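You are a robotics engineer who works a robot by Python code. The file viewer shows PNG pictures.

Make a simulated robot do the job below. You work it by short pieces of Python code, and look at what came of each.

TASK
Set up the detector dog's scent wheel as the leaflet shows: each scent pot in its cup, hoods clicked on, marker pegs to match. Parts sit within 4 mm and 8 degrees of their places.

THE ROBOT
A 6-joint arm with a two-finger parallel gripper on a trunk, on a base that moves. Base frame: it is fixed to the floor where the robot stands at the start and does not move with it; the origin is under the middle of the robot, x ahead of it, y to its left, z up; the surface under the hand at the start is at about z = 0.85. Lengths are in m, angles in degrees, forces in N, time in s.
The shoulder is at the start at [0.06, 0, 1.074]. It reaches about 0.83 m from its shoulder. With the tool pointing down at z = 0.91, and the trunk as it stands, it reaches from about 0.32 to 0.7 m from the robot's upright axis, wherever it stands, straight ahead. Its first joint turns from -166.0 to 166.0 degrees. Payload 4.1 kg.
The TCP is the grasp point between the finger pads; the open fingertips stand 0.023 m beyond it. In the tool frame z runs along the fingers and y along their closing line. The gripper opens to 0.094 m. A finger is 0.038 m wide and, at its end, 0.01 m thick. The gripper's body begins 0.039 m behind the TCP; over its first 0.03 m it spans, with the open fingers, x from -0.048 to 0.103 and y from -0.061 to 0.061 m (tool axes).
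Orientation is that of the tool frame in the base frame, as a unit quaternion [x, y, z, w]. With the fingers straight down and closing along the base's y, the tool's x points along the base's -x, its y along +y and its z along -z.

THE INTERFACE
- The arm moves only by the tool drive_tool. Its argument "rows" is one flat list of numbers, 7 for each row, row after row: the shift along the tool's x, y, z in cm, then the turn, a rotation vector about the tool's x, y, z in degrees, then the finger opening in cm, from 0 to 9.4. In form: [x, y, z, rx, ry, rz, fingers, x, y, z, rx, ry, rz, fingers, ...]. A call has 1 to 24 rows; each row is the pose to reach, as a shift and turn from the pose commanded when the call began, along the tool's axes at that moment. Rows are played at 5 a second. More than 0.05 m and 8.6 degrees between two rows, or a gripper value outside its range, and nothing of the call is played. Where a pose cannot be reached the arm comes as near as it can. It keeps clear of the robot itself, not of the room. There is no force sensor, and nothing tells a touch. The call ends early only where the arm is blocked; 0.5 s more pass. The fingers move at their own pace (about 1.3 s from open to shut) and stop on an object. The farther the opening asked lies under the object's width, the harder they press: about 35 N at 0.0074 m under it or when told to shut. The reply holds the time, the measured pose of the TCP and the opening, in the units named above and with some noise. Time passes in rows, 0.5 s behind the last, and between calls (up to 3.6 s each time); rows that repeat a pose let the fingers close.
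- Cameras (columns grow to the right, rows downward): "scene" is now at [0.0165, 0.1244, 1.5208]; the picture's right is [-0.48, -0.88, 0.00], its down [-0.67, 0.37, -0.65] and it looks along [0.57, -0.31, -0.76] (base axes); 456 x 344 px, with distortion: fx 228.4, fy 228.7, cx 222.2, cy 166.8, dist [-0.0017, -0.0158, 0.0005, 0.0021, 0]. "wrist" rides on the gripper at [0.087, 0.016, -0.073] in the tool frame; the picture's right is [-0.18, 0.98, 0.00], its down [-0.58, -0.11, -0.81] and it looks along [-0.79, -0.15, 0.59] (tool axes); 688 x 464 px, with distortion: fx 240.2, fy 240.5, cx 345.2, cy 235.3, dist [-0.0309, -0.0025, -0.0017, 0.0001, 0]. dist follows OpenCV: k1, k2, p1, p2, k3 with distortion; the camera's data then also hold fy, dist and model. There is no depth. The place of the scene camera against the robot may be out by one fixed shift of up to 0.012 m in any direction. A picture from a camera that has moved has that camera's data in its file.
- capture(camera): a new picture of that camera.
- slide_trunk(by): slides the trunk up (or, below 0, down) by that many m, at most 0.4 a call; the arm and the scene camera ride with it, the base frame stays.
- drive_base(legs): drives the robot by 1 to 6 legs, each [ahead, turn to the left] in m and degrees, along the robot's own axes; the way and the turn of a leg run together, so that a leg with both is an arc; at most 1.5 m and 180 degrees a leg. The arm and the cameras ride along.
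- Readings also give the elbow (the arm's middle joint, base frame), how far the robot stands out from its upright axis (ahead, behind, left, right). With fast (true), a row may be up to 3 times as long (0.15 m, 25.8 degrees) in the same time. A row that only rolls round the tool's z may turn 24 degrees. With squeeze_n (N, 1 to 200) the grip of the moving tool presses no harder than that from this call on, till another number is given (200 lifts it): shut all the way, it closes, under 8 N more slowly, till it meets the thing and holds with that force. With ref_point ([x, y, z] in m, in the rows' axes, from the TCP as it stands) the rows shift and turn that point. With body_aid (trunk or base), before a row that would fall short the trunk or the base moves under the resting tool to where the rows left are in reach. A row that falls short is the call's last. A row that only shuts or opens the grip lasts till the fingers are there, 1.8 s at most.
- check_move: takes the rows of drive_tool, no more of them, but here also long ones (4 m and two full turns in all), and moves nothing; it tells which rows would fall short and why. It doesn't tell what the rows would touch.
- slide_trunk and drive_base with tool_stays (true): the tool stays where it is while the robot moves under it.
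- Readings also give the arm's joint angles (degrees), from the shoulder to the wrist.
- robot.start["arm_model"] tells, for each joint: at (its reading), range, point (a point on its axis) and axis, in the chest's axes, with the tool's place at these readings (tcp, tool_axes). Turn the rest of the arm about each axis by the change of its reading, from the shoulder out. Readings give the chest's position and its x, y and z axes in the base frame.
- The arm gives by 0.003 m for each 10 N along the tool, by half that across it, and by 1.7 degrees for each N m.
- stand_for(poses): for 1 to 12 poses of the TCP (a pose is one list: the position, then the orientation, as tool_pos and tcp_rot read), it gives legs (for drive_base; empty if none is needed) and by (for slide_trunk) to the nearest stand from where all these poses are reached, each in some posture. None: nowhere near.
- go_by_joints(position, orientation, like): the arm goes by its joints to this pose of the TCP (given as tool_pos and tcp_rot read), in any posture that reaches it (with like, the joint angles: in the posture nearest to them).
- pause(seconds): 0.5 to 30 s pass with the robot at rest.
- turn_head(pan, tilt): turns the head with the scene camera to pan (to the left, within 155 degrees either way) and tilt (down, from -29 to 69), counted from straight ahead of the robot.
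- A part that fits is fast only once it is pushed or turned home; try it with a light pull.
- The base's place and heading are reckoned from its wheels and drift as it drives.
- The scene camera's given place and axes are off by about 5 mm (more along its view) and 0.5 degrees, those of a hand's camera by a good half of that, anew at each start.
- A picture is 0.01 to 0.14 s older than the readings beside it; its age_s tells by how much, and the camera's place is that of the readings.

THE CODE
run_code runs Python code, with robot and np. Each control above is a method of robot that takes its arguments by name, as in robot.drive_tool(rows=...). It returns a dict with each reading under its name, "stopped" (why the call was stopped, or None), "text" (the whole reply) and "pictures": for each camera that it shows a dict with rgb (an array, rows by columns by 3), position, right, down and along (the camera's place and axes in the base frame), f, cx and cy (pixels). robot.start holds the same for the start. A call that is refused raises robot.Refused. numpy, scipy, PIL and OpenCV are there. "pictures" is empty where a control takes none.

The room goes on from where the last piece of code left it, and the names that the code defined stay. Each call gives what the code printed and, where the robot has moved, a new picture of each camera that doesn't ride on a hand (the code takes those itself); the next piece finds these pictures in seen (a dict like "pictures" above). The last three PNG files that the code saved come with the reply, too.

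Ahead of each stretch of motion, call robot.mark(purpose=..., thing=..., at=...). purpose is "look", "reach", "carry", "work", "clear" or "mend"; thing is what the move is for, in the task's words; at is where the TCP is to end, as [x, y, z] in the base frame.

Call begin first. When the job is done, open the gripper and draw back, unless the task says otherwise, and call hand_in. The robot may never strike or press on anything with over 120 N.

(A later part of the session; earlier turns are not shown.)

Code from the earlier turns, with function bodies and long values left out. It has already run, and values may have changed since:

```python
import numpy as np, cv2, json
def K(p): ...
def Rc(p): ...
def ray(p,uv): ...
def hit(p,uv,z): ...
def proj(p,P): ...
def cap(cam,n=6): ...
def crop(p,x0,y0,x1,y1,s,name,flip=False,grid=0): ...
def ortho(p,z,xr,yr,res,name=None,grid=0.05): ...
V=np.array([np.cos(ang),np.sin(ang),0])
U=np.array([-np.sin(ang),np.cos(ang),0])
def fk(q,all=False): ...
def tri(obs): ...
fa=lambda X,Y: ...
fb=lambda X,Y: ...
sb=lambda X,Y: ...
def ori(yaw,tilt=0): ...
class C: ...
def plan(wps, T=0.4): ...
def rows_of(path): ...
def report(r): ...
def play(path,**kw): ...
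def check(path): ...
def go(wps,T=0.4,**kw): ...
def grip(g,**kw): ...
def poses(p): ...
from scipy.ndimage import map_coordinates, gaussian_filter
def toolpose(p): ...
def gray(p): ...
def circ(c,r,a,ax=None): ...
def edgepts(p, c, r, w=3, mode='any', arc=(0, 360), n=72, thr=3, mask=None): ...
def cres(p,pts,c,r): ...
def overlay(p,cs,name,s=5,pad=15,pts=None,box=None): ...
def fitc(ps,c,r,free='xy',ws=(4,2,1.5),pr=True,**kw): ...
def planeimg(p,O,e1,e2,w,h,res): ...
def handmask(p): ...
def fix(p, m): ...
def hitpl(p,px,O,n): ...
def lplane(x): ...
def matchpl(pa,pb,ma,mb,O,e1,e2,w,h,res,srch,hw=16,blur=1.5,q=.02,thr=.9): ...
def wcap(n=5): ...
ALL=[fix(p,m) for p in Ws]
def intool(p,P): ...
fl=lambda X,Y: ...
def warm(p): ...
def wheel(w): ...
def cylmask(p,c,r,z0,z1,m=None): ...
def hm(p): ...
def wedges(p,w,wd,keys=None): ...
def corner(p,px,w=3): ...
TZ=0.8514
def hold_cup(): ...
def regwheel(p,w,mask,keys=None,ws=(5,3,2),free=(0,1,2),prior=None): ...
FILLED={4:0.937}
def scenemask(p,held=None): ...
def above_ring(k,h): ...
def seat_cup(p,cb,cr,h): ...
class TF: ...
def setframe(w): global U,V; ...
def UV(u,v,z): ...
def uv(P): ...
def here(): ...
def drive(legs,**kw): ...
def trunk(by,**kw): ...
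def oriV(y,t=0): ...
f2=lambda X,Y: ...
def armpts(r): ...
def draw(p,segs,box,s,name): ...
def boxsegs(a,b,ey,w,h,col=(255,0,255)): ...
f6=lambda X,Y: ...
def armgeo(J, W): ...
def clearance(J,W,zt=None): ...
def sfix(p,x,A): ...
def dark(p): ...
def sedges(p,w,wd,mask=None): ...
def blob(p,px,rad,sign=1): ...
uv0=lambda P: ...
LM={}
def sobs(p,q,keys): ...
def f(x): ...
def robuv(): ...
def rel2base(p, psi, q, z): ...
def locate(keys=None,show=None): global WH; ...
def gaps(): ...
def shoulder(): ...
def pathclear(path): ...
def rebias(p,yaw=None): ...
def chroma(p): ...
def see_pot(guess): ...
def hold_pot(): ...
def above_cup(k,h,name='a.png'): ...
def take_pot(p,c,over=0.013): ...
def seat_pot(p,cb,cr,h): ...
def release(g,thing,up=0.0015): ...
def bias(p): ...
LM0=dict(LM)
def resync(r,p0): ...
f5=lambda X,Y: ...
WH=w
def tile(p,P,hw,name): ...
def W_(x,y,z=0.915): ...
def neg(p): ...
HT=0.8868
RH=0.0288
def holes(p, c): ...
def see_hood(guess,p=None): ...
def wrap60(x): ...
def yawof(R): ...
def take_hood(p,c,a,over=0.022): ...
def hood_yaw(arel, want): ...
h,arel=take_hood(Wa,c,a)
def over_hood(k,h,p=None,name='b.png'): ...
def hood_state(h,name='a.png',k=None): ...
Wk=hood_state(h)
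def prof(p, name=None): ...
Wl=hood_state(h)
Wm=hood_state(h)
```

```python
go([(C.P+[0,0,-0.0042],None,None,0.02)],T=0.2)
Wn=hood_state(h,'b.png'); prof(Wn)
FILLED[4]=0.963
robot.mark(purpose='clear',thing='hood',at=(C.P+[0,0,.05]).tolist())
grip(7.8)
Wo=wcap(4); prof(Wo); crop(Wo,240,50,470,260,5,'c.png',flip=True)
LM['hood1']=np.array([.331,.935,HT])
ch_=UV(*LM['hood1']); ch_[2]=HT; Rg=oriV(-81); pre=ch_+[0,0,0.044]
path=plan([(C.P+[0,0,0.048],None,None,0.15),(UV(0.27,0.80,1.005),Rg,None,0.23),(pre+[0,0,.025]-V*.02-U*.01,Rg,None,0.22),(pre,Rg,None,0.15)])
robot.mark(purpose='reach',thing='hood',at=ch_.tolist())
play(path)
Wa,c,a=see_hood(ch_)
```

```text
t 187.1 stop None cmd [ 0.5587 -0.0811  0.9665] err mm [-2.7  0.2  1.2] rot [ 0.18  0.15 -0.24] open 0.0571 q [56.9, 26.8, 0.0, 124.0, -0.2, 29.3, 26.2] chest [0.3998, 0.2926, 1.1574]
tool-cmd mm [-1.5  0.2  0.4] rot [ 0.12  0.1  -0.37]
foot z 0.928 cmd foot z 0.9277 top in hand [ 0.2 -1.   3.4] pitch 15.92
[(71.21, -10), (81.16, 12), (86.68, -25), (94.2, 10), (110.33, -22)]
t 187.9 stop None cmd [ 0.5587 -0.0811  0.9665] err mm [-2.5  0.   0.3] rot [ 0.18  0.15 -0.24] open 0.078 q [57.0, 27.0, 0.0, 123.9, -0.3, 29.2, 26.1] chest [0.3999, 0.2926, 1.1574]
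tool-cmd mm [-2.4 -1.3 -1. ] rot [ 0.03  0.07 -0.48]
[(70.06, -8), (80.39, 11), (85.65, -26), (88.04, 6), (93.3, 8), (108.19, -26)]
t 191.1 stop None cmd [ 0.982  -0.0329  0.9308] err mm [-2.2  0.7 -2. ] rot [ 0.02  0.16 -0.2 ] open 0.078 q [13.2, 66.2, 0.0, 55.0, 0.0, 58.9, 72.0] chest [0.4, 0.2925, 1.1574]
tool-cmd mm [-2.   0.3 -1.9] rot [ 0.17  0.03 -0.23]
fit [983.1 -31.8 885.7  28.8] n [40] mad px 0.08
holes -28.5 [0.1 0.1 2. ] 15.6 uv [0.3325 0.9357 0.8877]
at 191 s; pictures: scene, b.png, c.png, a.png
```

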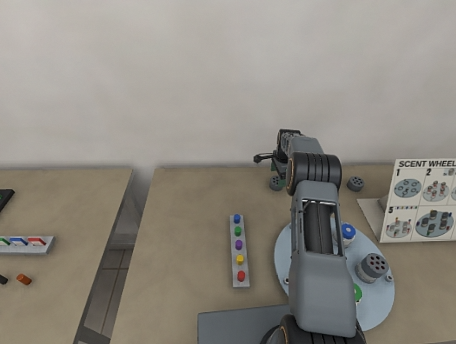

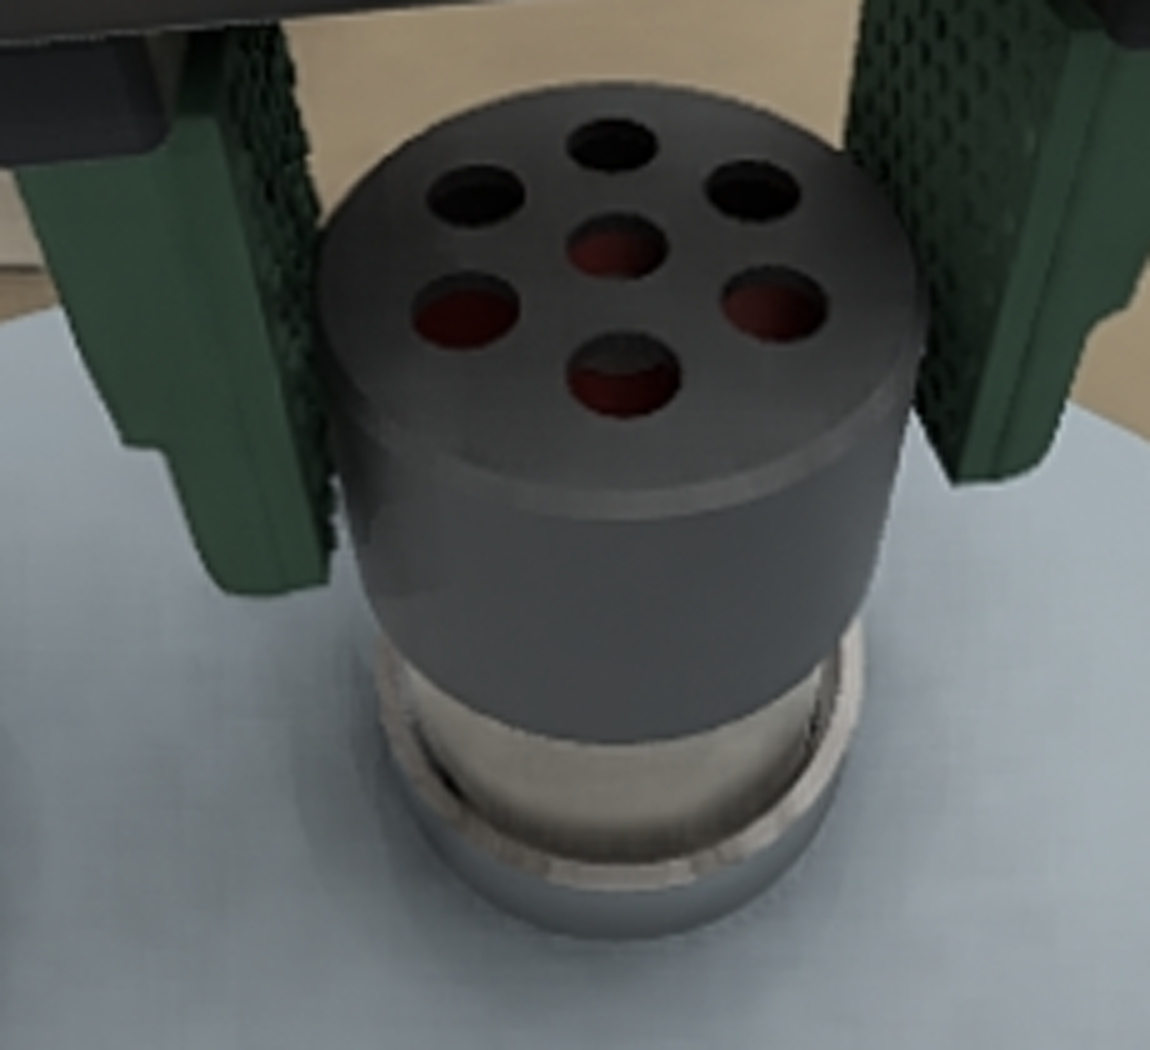

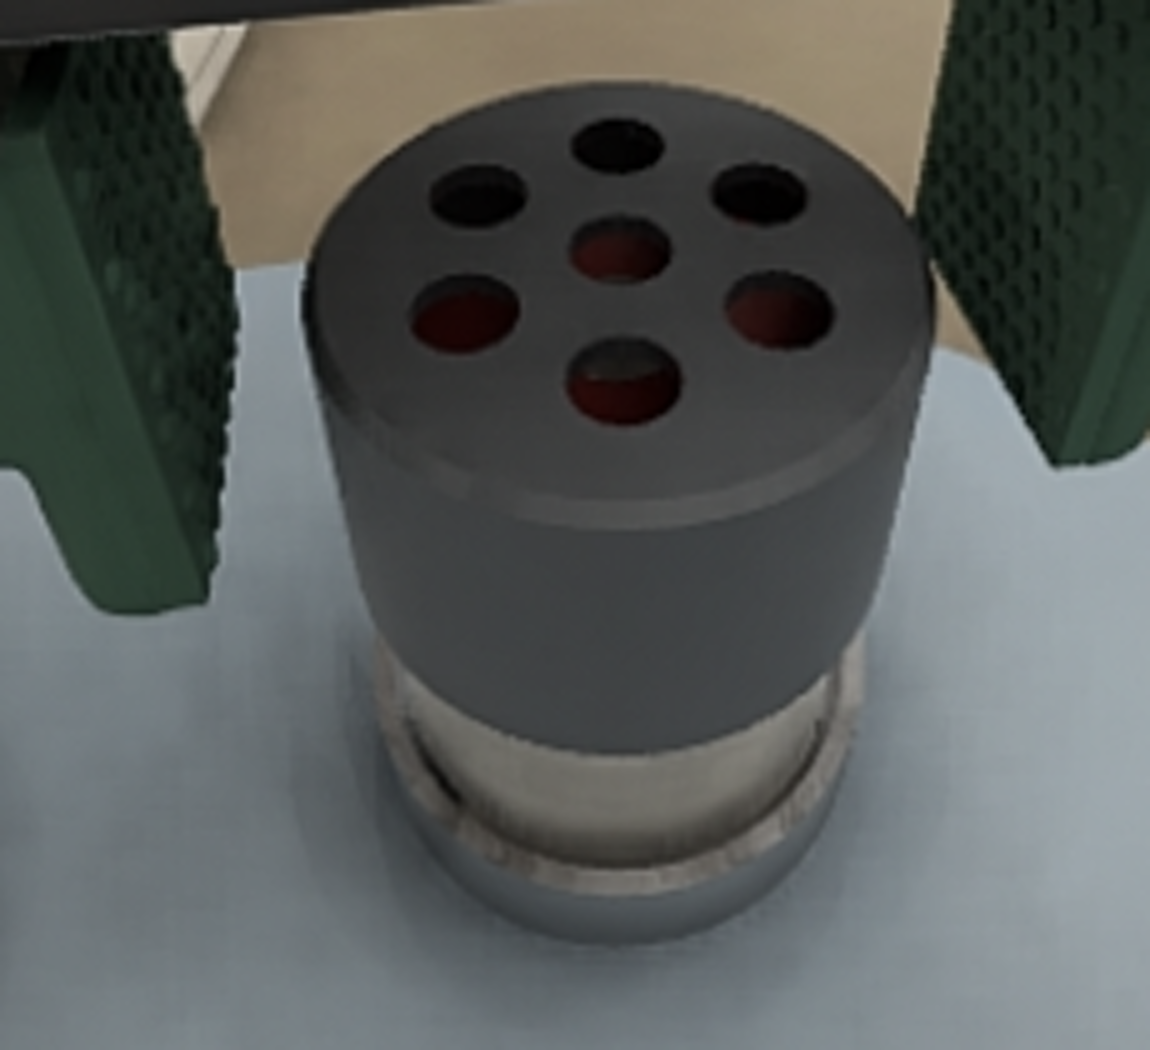

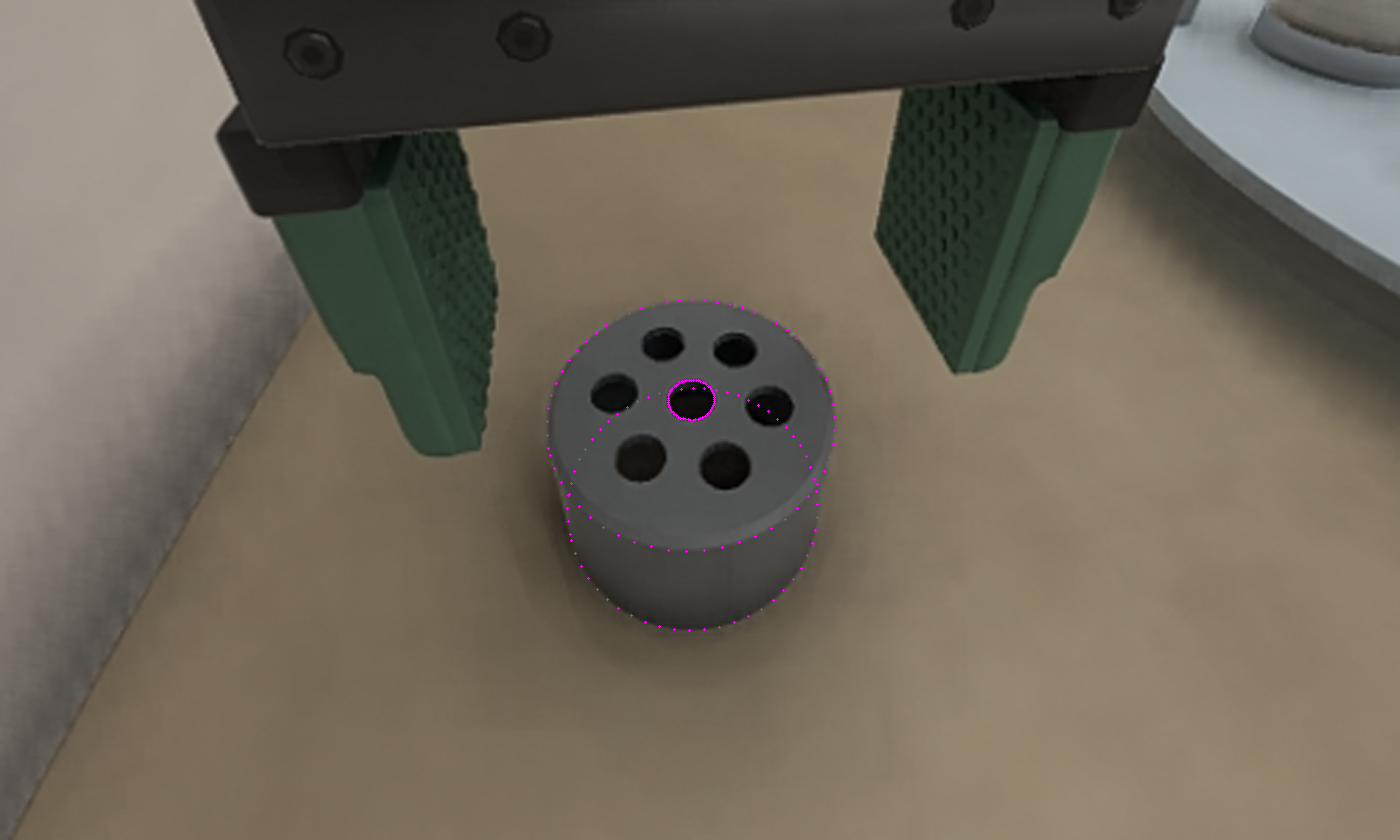

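```python
h,arel=take_hood(Wa,c,a)
Rp=ori(hood_yaw(arel,-85)); print(hood_yaw(arel,-85)-TF.yaw)
rc=np.r_[wheel(WH)['r3'][0][:2],0.9535]; pre=rc+[0,0,0.008]-Rp@h+[0,0,.001]
path=plan([(C.P+[0,0,.06],None,None,0.15),(pre+[0,0,0.022]+V*.06+U*.035,Rp,None,0.22),(pre+[0,0,0.012],Rp,None,0.14),(pre,Rp,None,0.06)])
print(len(path),check(path))
robot.mark(purpose='carry',thing='hood',at=(pre-[0,0,.035]).tolist())
play(path)
Wi,cb,cr,cg=over_hood(3,h)
```

```text
t 192.6 stop None cmd [ 0.9852 -0.0321  0.8906] err mm [-1.8  1.1 -0.6] rot [-0.07  0.09 -0.04] open 0.078 q [13.0, 71.8, 0.0, 51.5, 0.0, 56.8, 72.2] chest [0.4, 0.2925, 1.1574]
t 194.3 stop None cmd [ 0.9852 -0.0321  0.8906] err mm [-1.5  1.2 -0.5] rot [-0.07  0.09 -0.04] open 0.0574 q [13.0, 71.8, 0.0, 51.5, 0.0, 56.7, 72.2] chest [0.3999, 0.2925, 1.1574]
tool-cmd mm [-1.5 -0.2 -2.5] rot [ 0.12 -0.09 -0.16]
fit [983.4 -31.5 852.3  28.8] n [24] mad px 0.08
held [ 0.7 -0.5 35.8] top [ 1.9 -0.3  0.4] -28.8 15.31
-103.54684854386372
14 every row is in reach
t 198.2 stop None cmd [ 0.672  -0.0869  0.9983] err mm [-1.9  0.6 -0.3] rot [ 0.15 -0.05  0.03] open 0.0574 q [42.3, 28.5, 0.0, 112.7, 0.3, 38.9, 65.1] chest [0.3999, 0.2925, 1.1574]
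tool-cmd mm [-3.  -0.  -1.5] rot [ 0.3  -0.18 -0.1 ]
fit [670.1 -85.8 899.1  30.6] n [25] mad px 0.09
fit [671.2 -85.8 936.5  23.4] n [22] mad px 0.13
in hand [ 0.1 -0.   0. ] hood-rim [-2.1 -0.1 24.5] hood-ring [-0.9 -0.1 61.9] ring-model [-1.9  0.2  0. ]
at 198 s; pictures: scene, b.png
```

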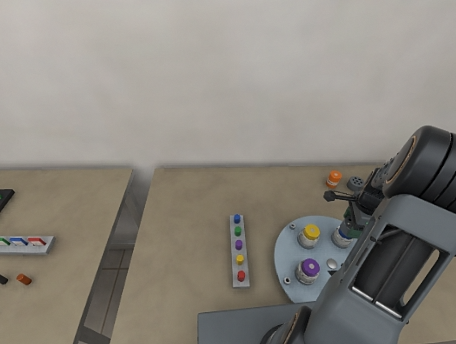

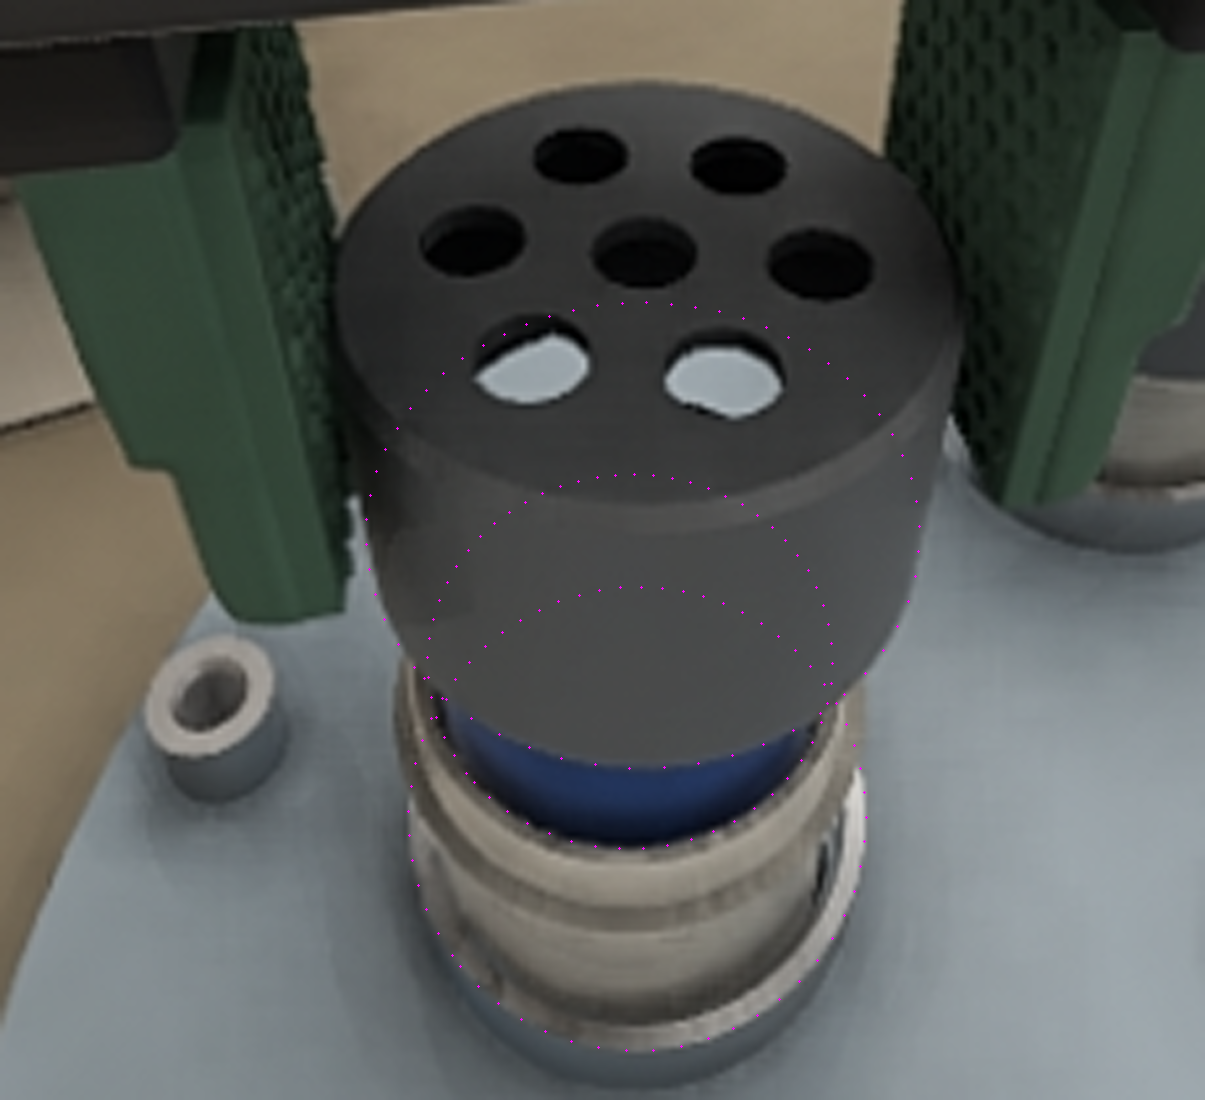

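```python
def refine_held(q,h):
    c0=q['Pt']+q['Rt']@h; a2,cc,rr=holes(q,c0+[0,0,HT-TZ]); dz=(q['position'][2]-cc[2])*(0.01567/rr-1)
    cb,_,E=fitc(neg(q),c0-[0,0,dz],RH,'xy',ws=(4,2),mode='any',thr=1.5,arc=(-55,55),pr=False)
    h2=intool(q,cb); print('pitch',round(rr*1000,2),'held',(h*1000).round(1),'->',(h2*1000).round(1)); return h2
h2=refine_held(Wi,h); h=h2 if abs(h2[2]-.0375)<.0012 else h+(h2-h)*(.0375-h[2])/(h2[2]-h[2])
print(h)
Wi,cb,cr,cg=over_hood(3,h,Wi)
def press_hood(k,h,cb,cr,cg):
    d=(cr*.6+cg*.4-cb)*[1,1,0]; P0=C.P+d; z0=cb[2]
    robot.mark(purpose='work',thing='hood, clicked on',at=(P0+[0,0,.9272-z0]).tolist())
    go([(P0+[0,0,-.007],None,None,0.04),(P0+[0,0,0.942-z0],None,None,0.045),(P0+[0,0,0.9205-z0],None,None,0.025)],T=0.3)
    q=hood_state(h,'a.png'); prof(q); return q
def pull_hood(h):
    go([(C.P+[0,0,0.0112],None,None,0.03)],T=0.2)
    q=hood_state(h,'b.png'); prof(q); return q
Wk=press_hood(3,h,cb,cr,cg)
if (Wk['Pt']+Wk['Rt']@h)[2]<0.930: Wm=pull_hood(h)
```

```text
pitch 15.31 held [ 0.7 -0.5 35.8] -> [-0.1 -0.6 37.5]
[-0.00011223 -0.00062307  0.03752629]
fit [670.1 -85.8 899.1  30.6] n [25] mad px 0.09
fit [671.2 -85.8 936.5  23.4] n [22] mad px 0.13
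in hand [ 0. -0.  0.] hood-rim [-2.7 -0.6 22.8] hood-ring [-1.5 -0.6 60.1] ring-model [-1.9  0.2  0. ]
t 200.0 stop None cmd [ 0.6742 -0.0862  0.9595] err mm [-0.2  0.6  9.1] rot [-0.2  -0.11  0.13] open 0.0574 q [41.7, 32.9, 0.0, 112.5, 0.0, 34.5, 65.8] chest [0.3986, 0.2941, 1.1584]
tool-cmd mm [-1.1 -0.6  7.1] rot [-0.02 -0.17 -0.1 ]
foot z 0.9291 cmd foot z 0.922 top in hand [ 0.  -0.7  2.1] pitch 15.66
[(74.65, -7), (84.63, 5), (90.09, -14), (97.04, 12), (113.14, -21)]
t 201.0 stop None cmd [ 0.6742 -0.0862  0.9707] err mm [-1.9  1.5 -0.2] rot [ 0.15 -0.05  0.03] open 0.0574 q [41.8, 32.2, 0.0, 112.8, 0.3, 35.2, 65.6] chest [0.3991, 0.2928, 1.1586]
tool-cmd mm [-1.2  1.6 -0.8] rot [ 0.29 -0.23 -0.01]
foot z 0.9324 cmd foot z 0.9332 top in hand [ 0.  -0.7  2.1] pitch 15.62
[(73.46, -6), (88.66, -10), (91.44, 6), (94.52, 9), (113.15, -23)]
at 201 s; pictures: scene, a.png, b.png
```

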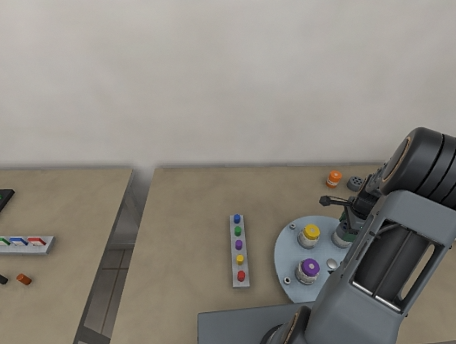

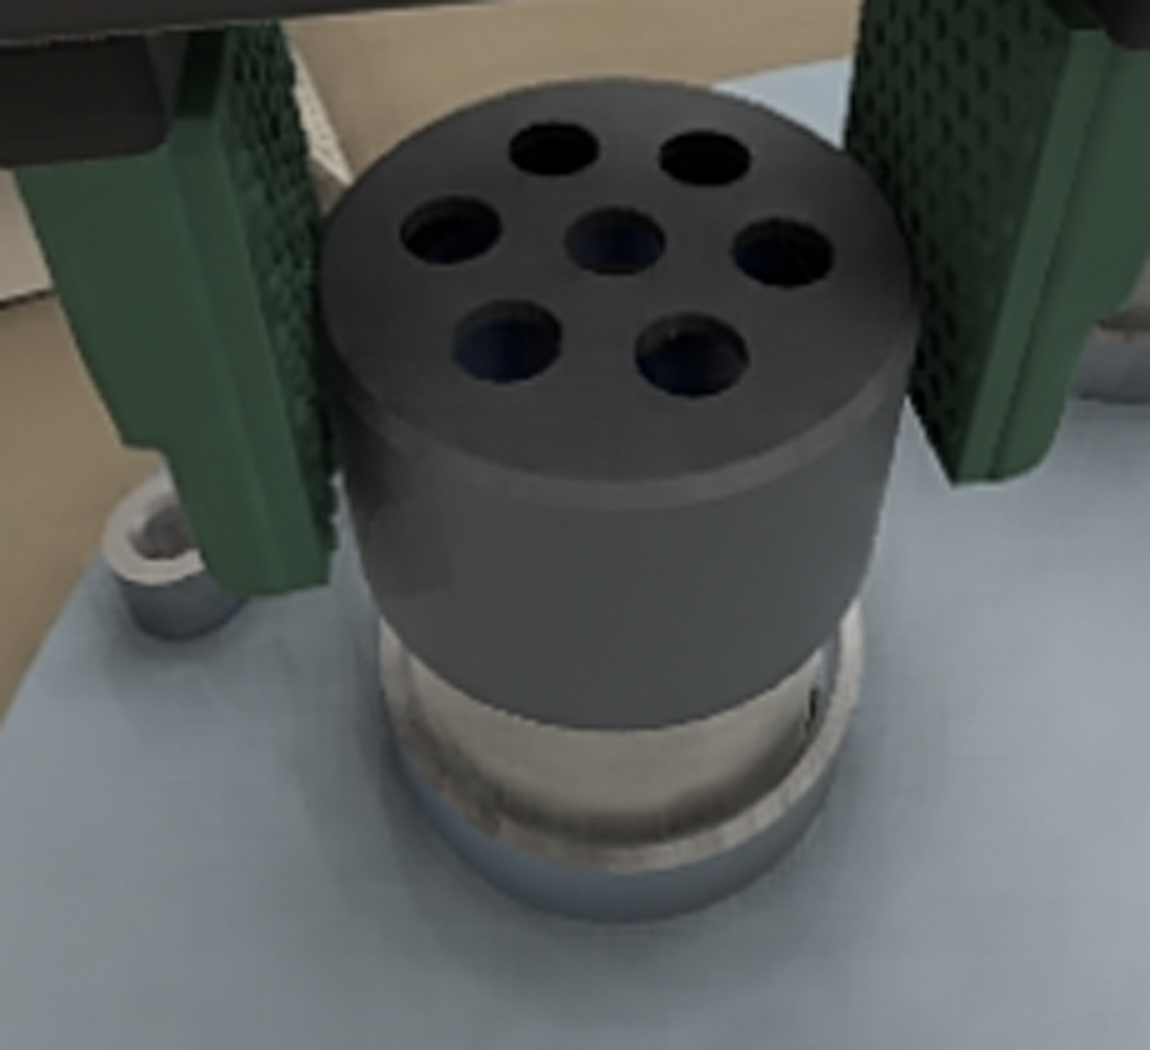

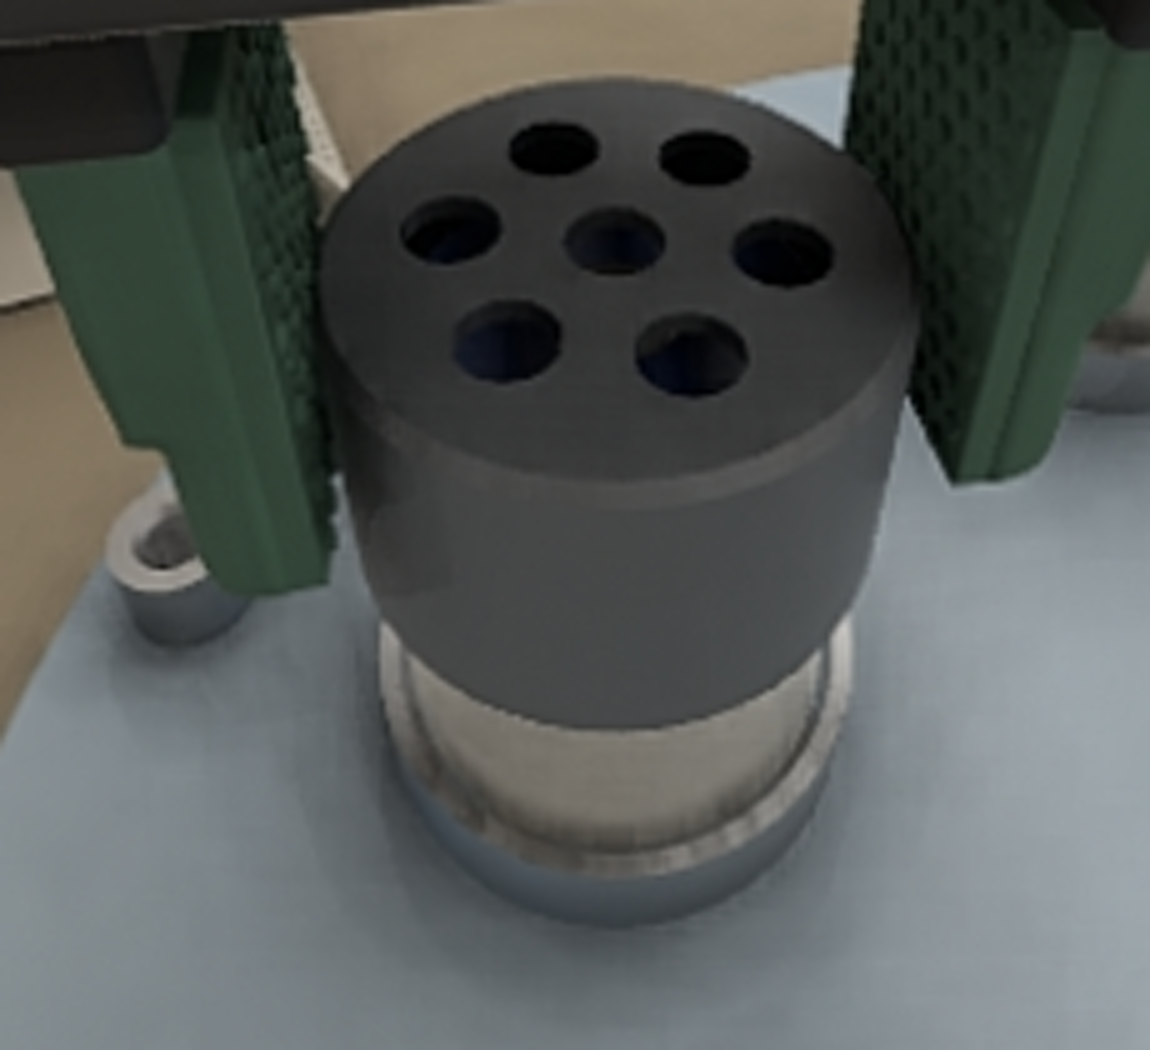

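```python
def leave_hood(k,down,up=0.055):
    go([(C.P+[0,0,-down],None,None,0.02)],T=0.2)
    FILLED[k]=0.963
    robot.mark(purpose='clear',thing='hood',at=(C.P+[0,0,up]).tolist())
    grip(7.8)
    q=wcap(3); prof(q); return q
Wo=leave_hood(3,0.0042)
go([(C.P+[0,0,0.065],None,None,0.15)])
Wk=wcap(6); crop(Wk,0,0,688,300,2,'a.png',flip=True); rebias(Wk,-0.15); C.P[:2]+=0
for k in('hood1','hood2'): LM0[k]=LM.pop(k)
p,psi=robuv(); print(p,psi)
Rr=0.124/np.radians(81); e=p-Rr*np.array([np.cos(np.radians(psi))-np.cos(np.radians(85)),np.sin(np.radians(85))-np.sin(np.radians(psi))])
d=e-np.array([-0.097,0.158]); b=np.degrees(np.arctan2(*d)); print(e,b)
legs=[[-0.124,b-psi],[-float(np.hypot(*d)),0],[0,12.6-b]]; print(legs)
robot.mark(purpose='reach',thing='hood',at=UV(*LM['hoodR']).tolist())
r=drive(legs)
q=locate(keys=['orange','s0','s4','s1'],show='c.png')
```

```text
t 201.8 stop None cmd [ 0.6742 -0.0862  0.9665] err mm [-1.7  1.8  0.2] rot [ 0.11 -0.2   0.03] open 0.0574 q [41.9, 32.7, 0.0, 112.6, 0.3, 34.8, 65.5] chest [0.399, 0.293, 1.1588]
t 202.8 stop None cmd [ 0.6742 -0.0862  0.9665] err mm [ 0.2  1.5 -0.1] rot [ 0.11 -0.2   0.03] open 0.0782 q [41.8, 32.8, 0.0, 112.7, 0.3, 34.6, 65.5] chest [0.3991, 0.2928, 1.1587]
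tool-cmd mm [-1.1  1.1 -1.8] rot [ 0.15 -0.24 -0.1 ]
[(75.51, -8), (85.8, 4), (90.91, -14), (98.1, 11), (113.66, -22)]
t 204.2 stop None cmd [ 0.6742 -0.0862  1.0315] err mm [-0.6  1.2  0.5] rot [ 0.11 -0.2   0.03] open 0.0782 q [41.8, 24.3, 0.0, 111.9, 0.2, 43.8, 65.6] chest [0.3991, 0.2928, 1.1587]
tool-cmd mm [-1.5 -0.2 -0.2] rot [ 0.18 -0.19 -0.14]
[0.4227 0.2737] 4.0677734017645015
[0.34285351 0.19254369] 85.50951928376709
[[-0.124, np.float64(81.44174588200259)], [-0.4412078640766459, 0], [0, np.float64(-72.9095192837671)]]
t 213.4 None turned 6.94 7.1 tcp [-0.2896  0.5693  1.0315] chest [0.0991, -0.1356, 1.158]
wheel [623.06  -2.22 157.89] shift [ 3.95  0.66 -0.56] mad 0.1 {'orange': [0.1, 0.3], 's0': [0.1, 0.1], 's4': [0.2, -0.2], 's1': [-0.1, -0.0]}
robot (array([-0.0918,  0.1494]), np.float64(11.478580767833057))
at 213 s; pictures: scene, a.png, c.png
```

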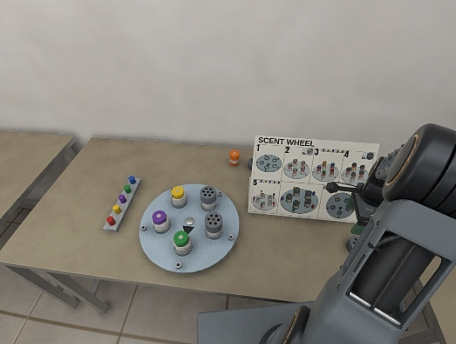

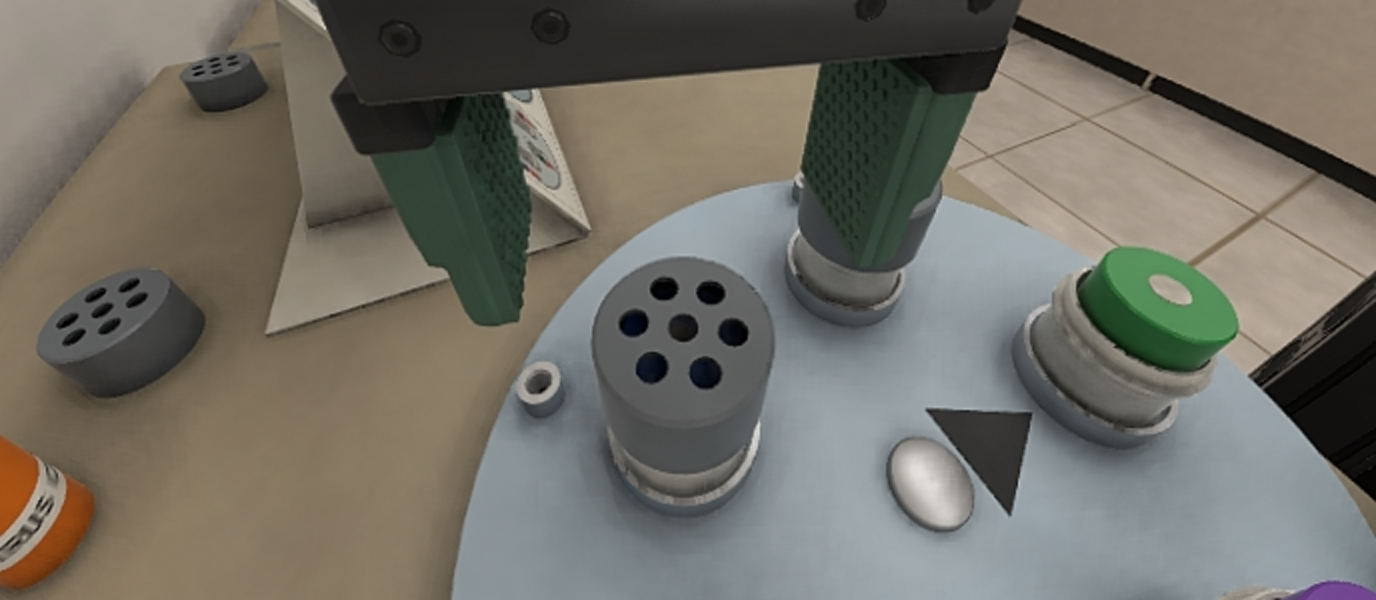

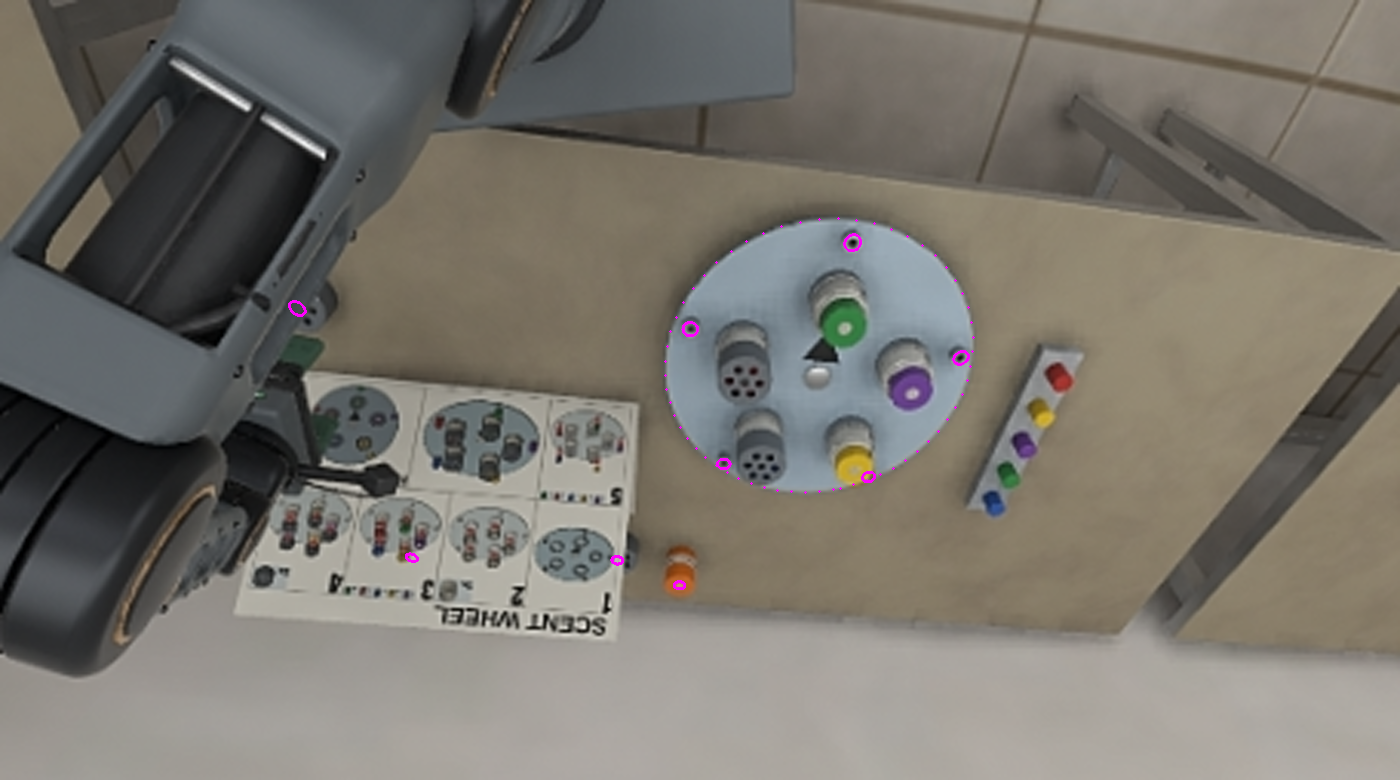

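```python
ch_=UV(*LM['hoodR']); ch_[2]=HT; pre=ch_+[0,0,0.044]
play(plan([(pre+[0,0,.03]+U*.008,None,None,0.2),(pre,None,None,0.12)]))
Wa,c,a=see_hood(ch_)
```

```text
t 214.9 stop None cmd [ 0.3867 -0.5352  0.9308] err mm [0.6 1.1 0.9] rot [ 0.06 -0.1   0.06] open 0.0782 q [49.1, 41.4, 0.0, 104.9, 0.3, 33.9, 58.2] chest [0.0994, -0.1358, 1.158]
tool-cmd mm [ 0.6  0.9 -1.1] rot [ 0.27 -0.17 -0.01]
fit [ 385.8 -531.2  884.9   28.8] n [40] mad px 0.08
holes 3.3 [0.1 0.2 2. ] 15.6 uv [-0.352   0.5629  0.8869]
at 215 s; pictures: scene, a.png
```

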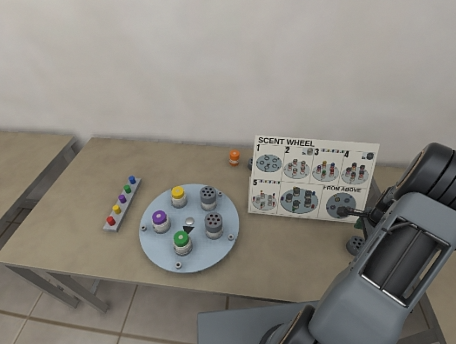

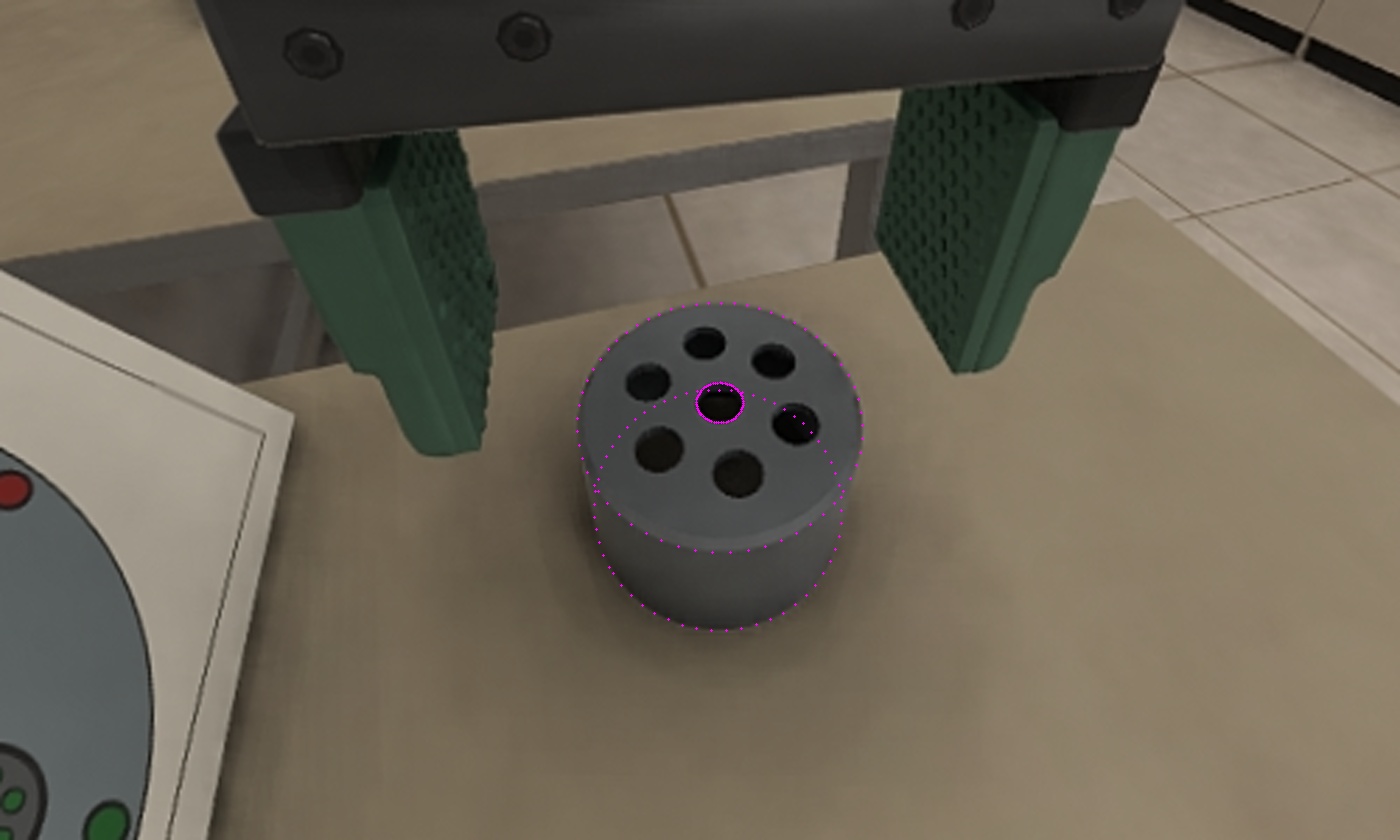

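```python
h,arel=take_hood(Wa,c,a); h=refine_held(ALL[-1],h)
Rp=ori(hood_yaw(arel,-80)); print(hood_yaw(arel,-80)-TF.yaw)
rc=np.r_[wheel(WH)['r0'][0][:2],0.9535]; pre=rc+[0,0,0.008]-Rp@h+[0,0,.0005]
path=plan([(C.P+[0,0,.05],None,None,0.15),(UV(-0.05,0.53,1.02),Rp,None,0.23),(pre+[0,0,0.022]-U*.03,Rp,None,0.23),(pre+[0,0,0.012],Rp,None,0.14),(pre,Rp,None,0.06)])
print(len(path),check(path))
robot.mark(purpose='carry',thing='hood',at=(pre-[0,0,.035]).tolist())
play(path)
Wi,cb,cr,cg=over_hood(0,h)
```

```text
t 216.4 stop None cmd [ 0.3853 -0.532   0.8884] err mm [0.4 0.5 1.8] rot [ 0.06 -0.1   0.06] open 0.0782 q [49.2, 47.1, 0.0, 104.1, 0.4, 28.9, 58.1] chest [0.0994, -0.1357, 1.158]
t 217.8 stop None cmd [ 0.3853 -0.532   0.8884] err mm [-0.3  0.2  1.2] rot [ 0.06 -0.1   0.06] open 0.0571 q [49.1, 47.0, 0.0, 104.2, 0.4, 28.9, 58.2] chest [0.0993, -0.1357, 1.158]
tool-cmd mm [-1.   1.4 -0. ] rot [ 0.21 -0.17  0.03]
fit [ 383.8 -530.4  851.5   28.8] n [24] mad px 0.09
held [-0.2 -0.7 36.9] top [ 0.2 -0.6  1.5] 3.5 15.59
pitch 15.59 held [-0.2 -0.7 36.9] -> [-0.4 -0.7 37.2]
-91.57083501845885
19 every row is in reach
t 222.1 stop None cmd [0.5326 0.0349 0.9992] err mm [0.2 0.2 2.3] rot [ 0.16 -0.03 -0.14] open 0.0571 q [-36.3, 27.5, 0.0, 113.8, 0.2, 38.6, 139.3] chest [0.0993, -0.1355, 1.158]
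tool-cmd mm [-1.2 -0.1  2. ] rot [ 0.28 -0.17 -0.1 ]
fit [529.7  34.7 899.1  30.6] n [25] mad px 0.09
fit [531.5  35.7 936.5  23.4] n [20] mad px 0.26
in hand [ 0.3 -0.1  0. ] hood-rim [-0.4 -0.8 27.5] hood-ring [ 1.3  0.2 64.8] ring-model [-2.1 -0.2  0. ]
at 222 s; pictures: scene, b.png
```

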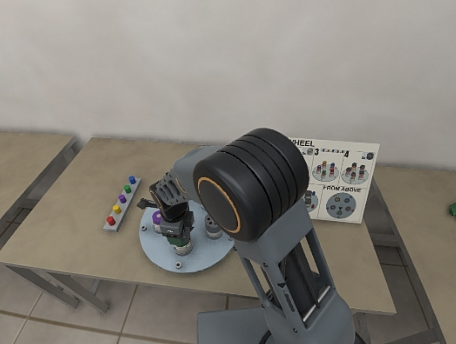

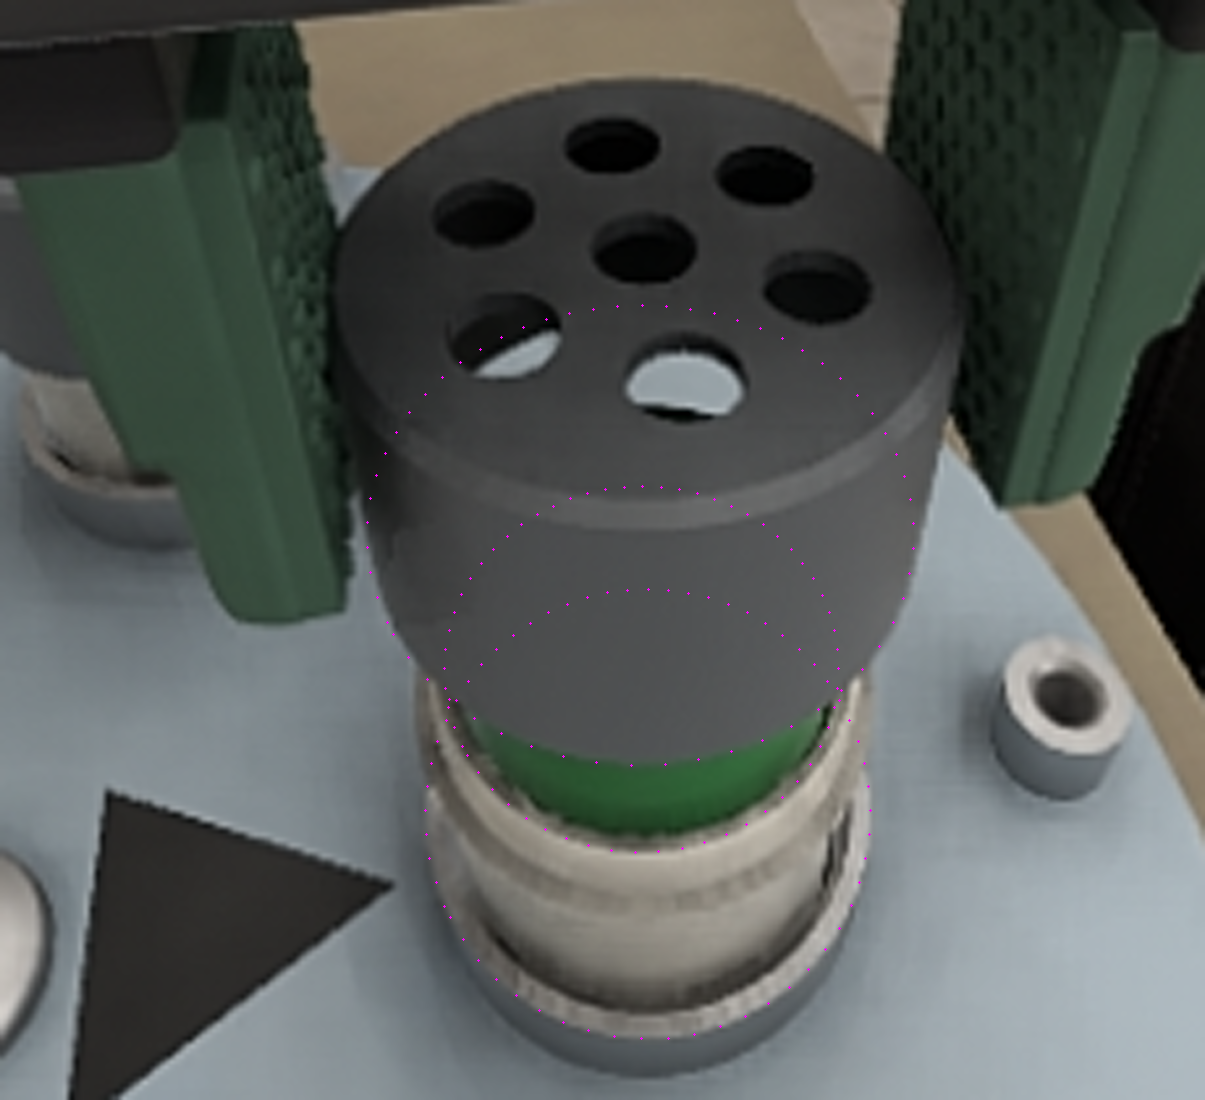

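```python
Wk=press_hood(0,h,cb,cr,cg)
if (Wk['Pt']+Wk['Rt']@h)[2]<0.931: Wm=pull_hood(h)
```

```text
t 223.9 stop None cmd [0.5323 0.0354 0.9558] err mm [ 0.1  0.8 12.1] rot [ 0.19  0.13 -0.14] open 0.0571 q [-36.3, 32.6, 0.0, 113.3, 0.3, 34.1, 139.2] chest [0.0986, -0.1362, 1.1586]
t: 223.9
tool_pos: [0.5324, 0.0362, 0.9679]
tcp_rot: [0.837, 0.548, 0.0, -0.002]
opening: 0.0571
joint angles: [-36.3, 32.6, 0.0, 113.3, 0.3, 34.1, 139.2]
elbow: [0.3395, -0.0607, 1.4016]
joints allow a turn about the tool's z of: [30.0, -310.0]
trunk travel left (down, up): [-0.588, 0.002]
robot x, y, heading: [0.101, -0.1333, -10.2]
stands out: [0.454, 0.261, 0.358, 0.268]
chest position: [0.0986, -0.1362, 1.1586]
chest axes: [[0.9836, -0.1802, 0.0013], [0.1802, 0.9836, 0.0006], [-0.0014, -0.0004, 1.0]]
head pan, tilt: [-5.1, 45.0]
Traceback (most recent call last):
  File "code83", line 2, in <module>
    Wk=press_hood(0,h,cb,cr,cg)
  File "code79", line 12, in press_hood
    go([(P0+[0,0,-.007],None,None,0.04),(P0+[0,0,0.942-z0],None,None,0.045),(P0+[0,0,0.9205-z0],None,None,0.025)],T=0.3)
    ~~^^^^^^^^^^^^^^^^^^^^^^^^^^^^^^^^^^^^^^^^^^^^^^^^^^^^^^^^^^^^^^^^^^^^^^^^^^^^^^^^^^^^^^^^^^^^^^^^^^^^^^^^^^^^^^^^^^
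  File "code7", line 42, in go
    def go(wps,T=0.4,**kw): return play(plan(wps,T),**kw)
                                   ~~~~^^^^^^^^^^^^^^^^^^
  File "code7", line 37, in play
    print(r['text']); raise RuntimeError('stopped')
                      ^^^^^^^^^^^^^^^^^^^^^^^^^^^^^
RuntimeError: stopped
at 224 s; pictures: scene
```

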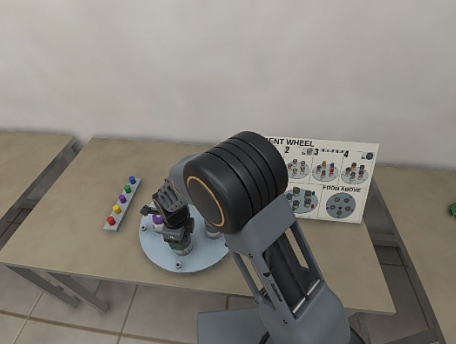

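```python
Wk=hood_state(h,'a.png'); prof(Wk)
cg,_,E=fitc(warm(Wk),wheel(WH)['r0'][0],.0306,'xyz',ws=(4,2),mode='out',thr=3,arc=(-80,80))
```

```text
tool-cmd mm [-0.1  1.5  9.7] rot [ 0.26 -0.18 -0.09]
foot z 0.9283 cmd foot z 0.9185 top in hand [-0.2 -0.7  1.8] pitch 15.66
[(71.83, -4), (75.35, -14), (85.38, 9), (90.79, -20), (94.35, 8), (97.84, 10), (113.76, -20)]
fit [530.   36.  897.8  30.6] n [32] mad px 0.11
at 224 s; pictures: a.png
```

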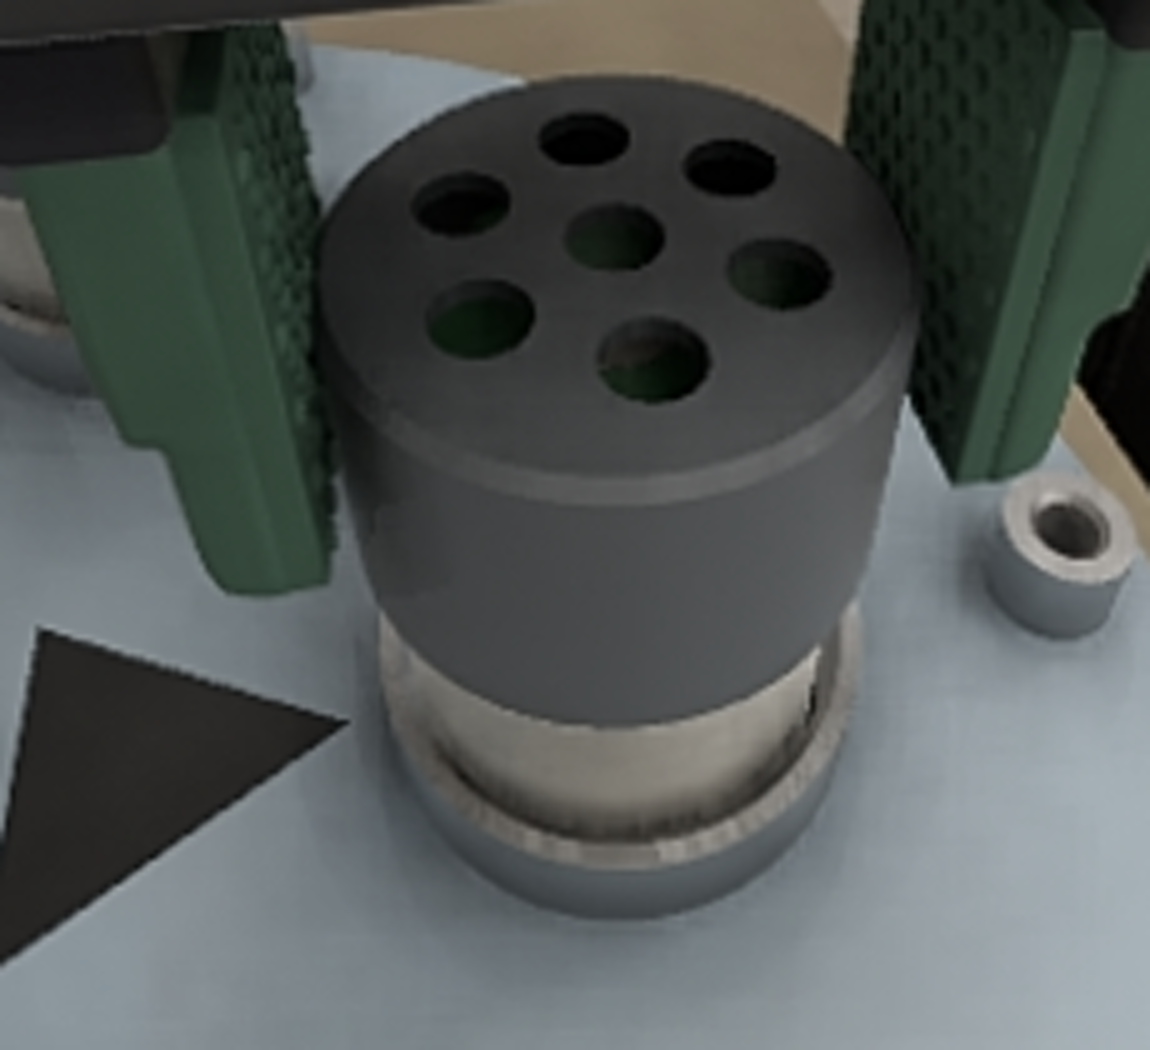

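```python
go([(C.P+[0,0,0.0125],None,None,0.03)],T=0.2)
Wm=hood_state(h,'b.png'); prof(Wm)
J=np.array([-0.036,0.427,1.158])
for nm,G,opts in[('hood3',[-.004,.926],[(-90,0),(0,-10),(0,-15),(30,-15),(-135,15),(-120,15),(-105,15),(-90,15),(-90,20),(-120,20)]),('hood4',[-.3064,.9528],[(-90,0),(-90,10),(-90,14),(-105,10),(-105,14),(-120,10),(-120,14),(-135,10)])]:
    for y,t in opts:
        R=oriV(y,t); zt=np.array([R[:,2]@U,R[:,2]@V,R[2,2]]); P=np.r_[G,HT-.018+.023/abs(zt[2])]
        print(nm,y,t,round(clearance(J,P-zt*.177,zt)*1000,1))
```

```text
t 225.1 stop None cmd [0.5323 0.0354 0.9683] err mm [0.6 0.3 1.9] rot [ 0.19  0.13 -0.14] open 0.0571 q [-36.3, 31.7, 0.0, 113.8, 0.4, 34.4, 139.1] chest [0.1004, -0.1364, 1.1577]
tool-cmd mm [-0.4  0.8  1.7] rot [ 0.29 -0.15 -0.2 ]
foot z 0.9328 cmd foot z 0.931 top in hand [-0.2 -0.7  1.8] pitch 15.66
[(67.34, -4), (72.81, -18), (82.83, 22), (87.77, -37), (94.83, 10), (113.7, -24)]
hood3 -90 0 23.9
hood3 0 -10 38.0
hood3 0 -15 42.1
hood3 30 -15 36.0
hood3 -135 15 32.9
hood3 -120 15 29.3
hood3 -105 15 24.9
hood3 -90 15 19.3
hood3 -90 20 22.1
hood3 -120 20 32.2
hood4 -90 0 11.9
hood4 -90 10 21.2
hood4 -90 14 22.2
hood4 -105 10 23.1
hood4 -105 14 24.2
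hood4 -120 10 23.5
hood4 -120 14 24.8
hood4 -135 10 22.4
at 225 s; pictures: scene, b.png
```

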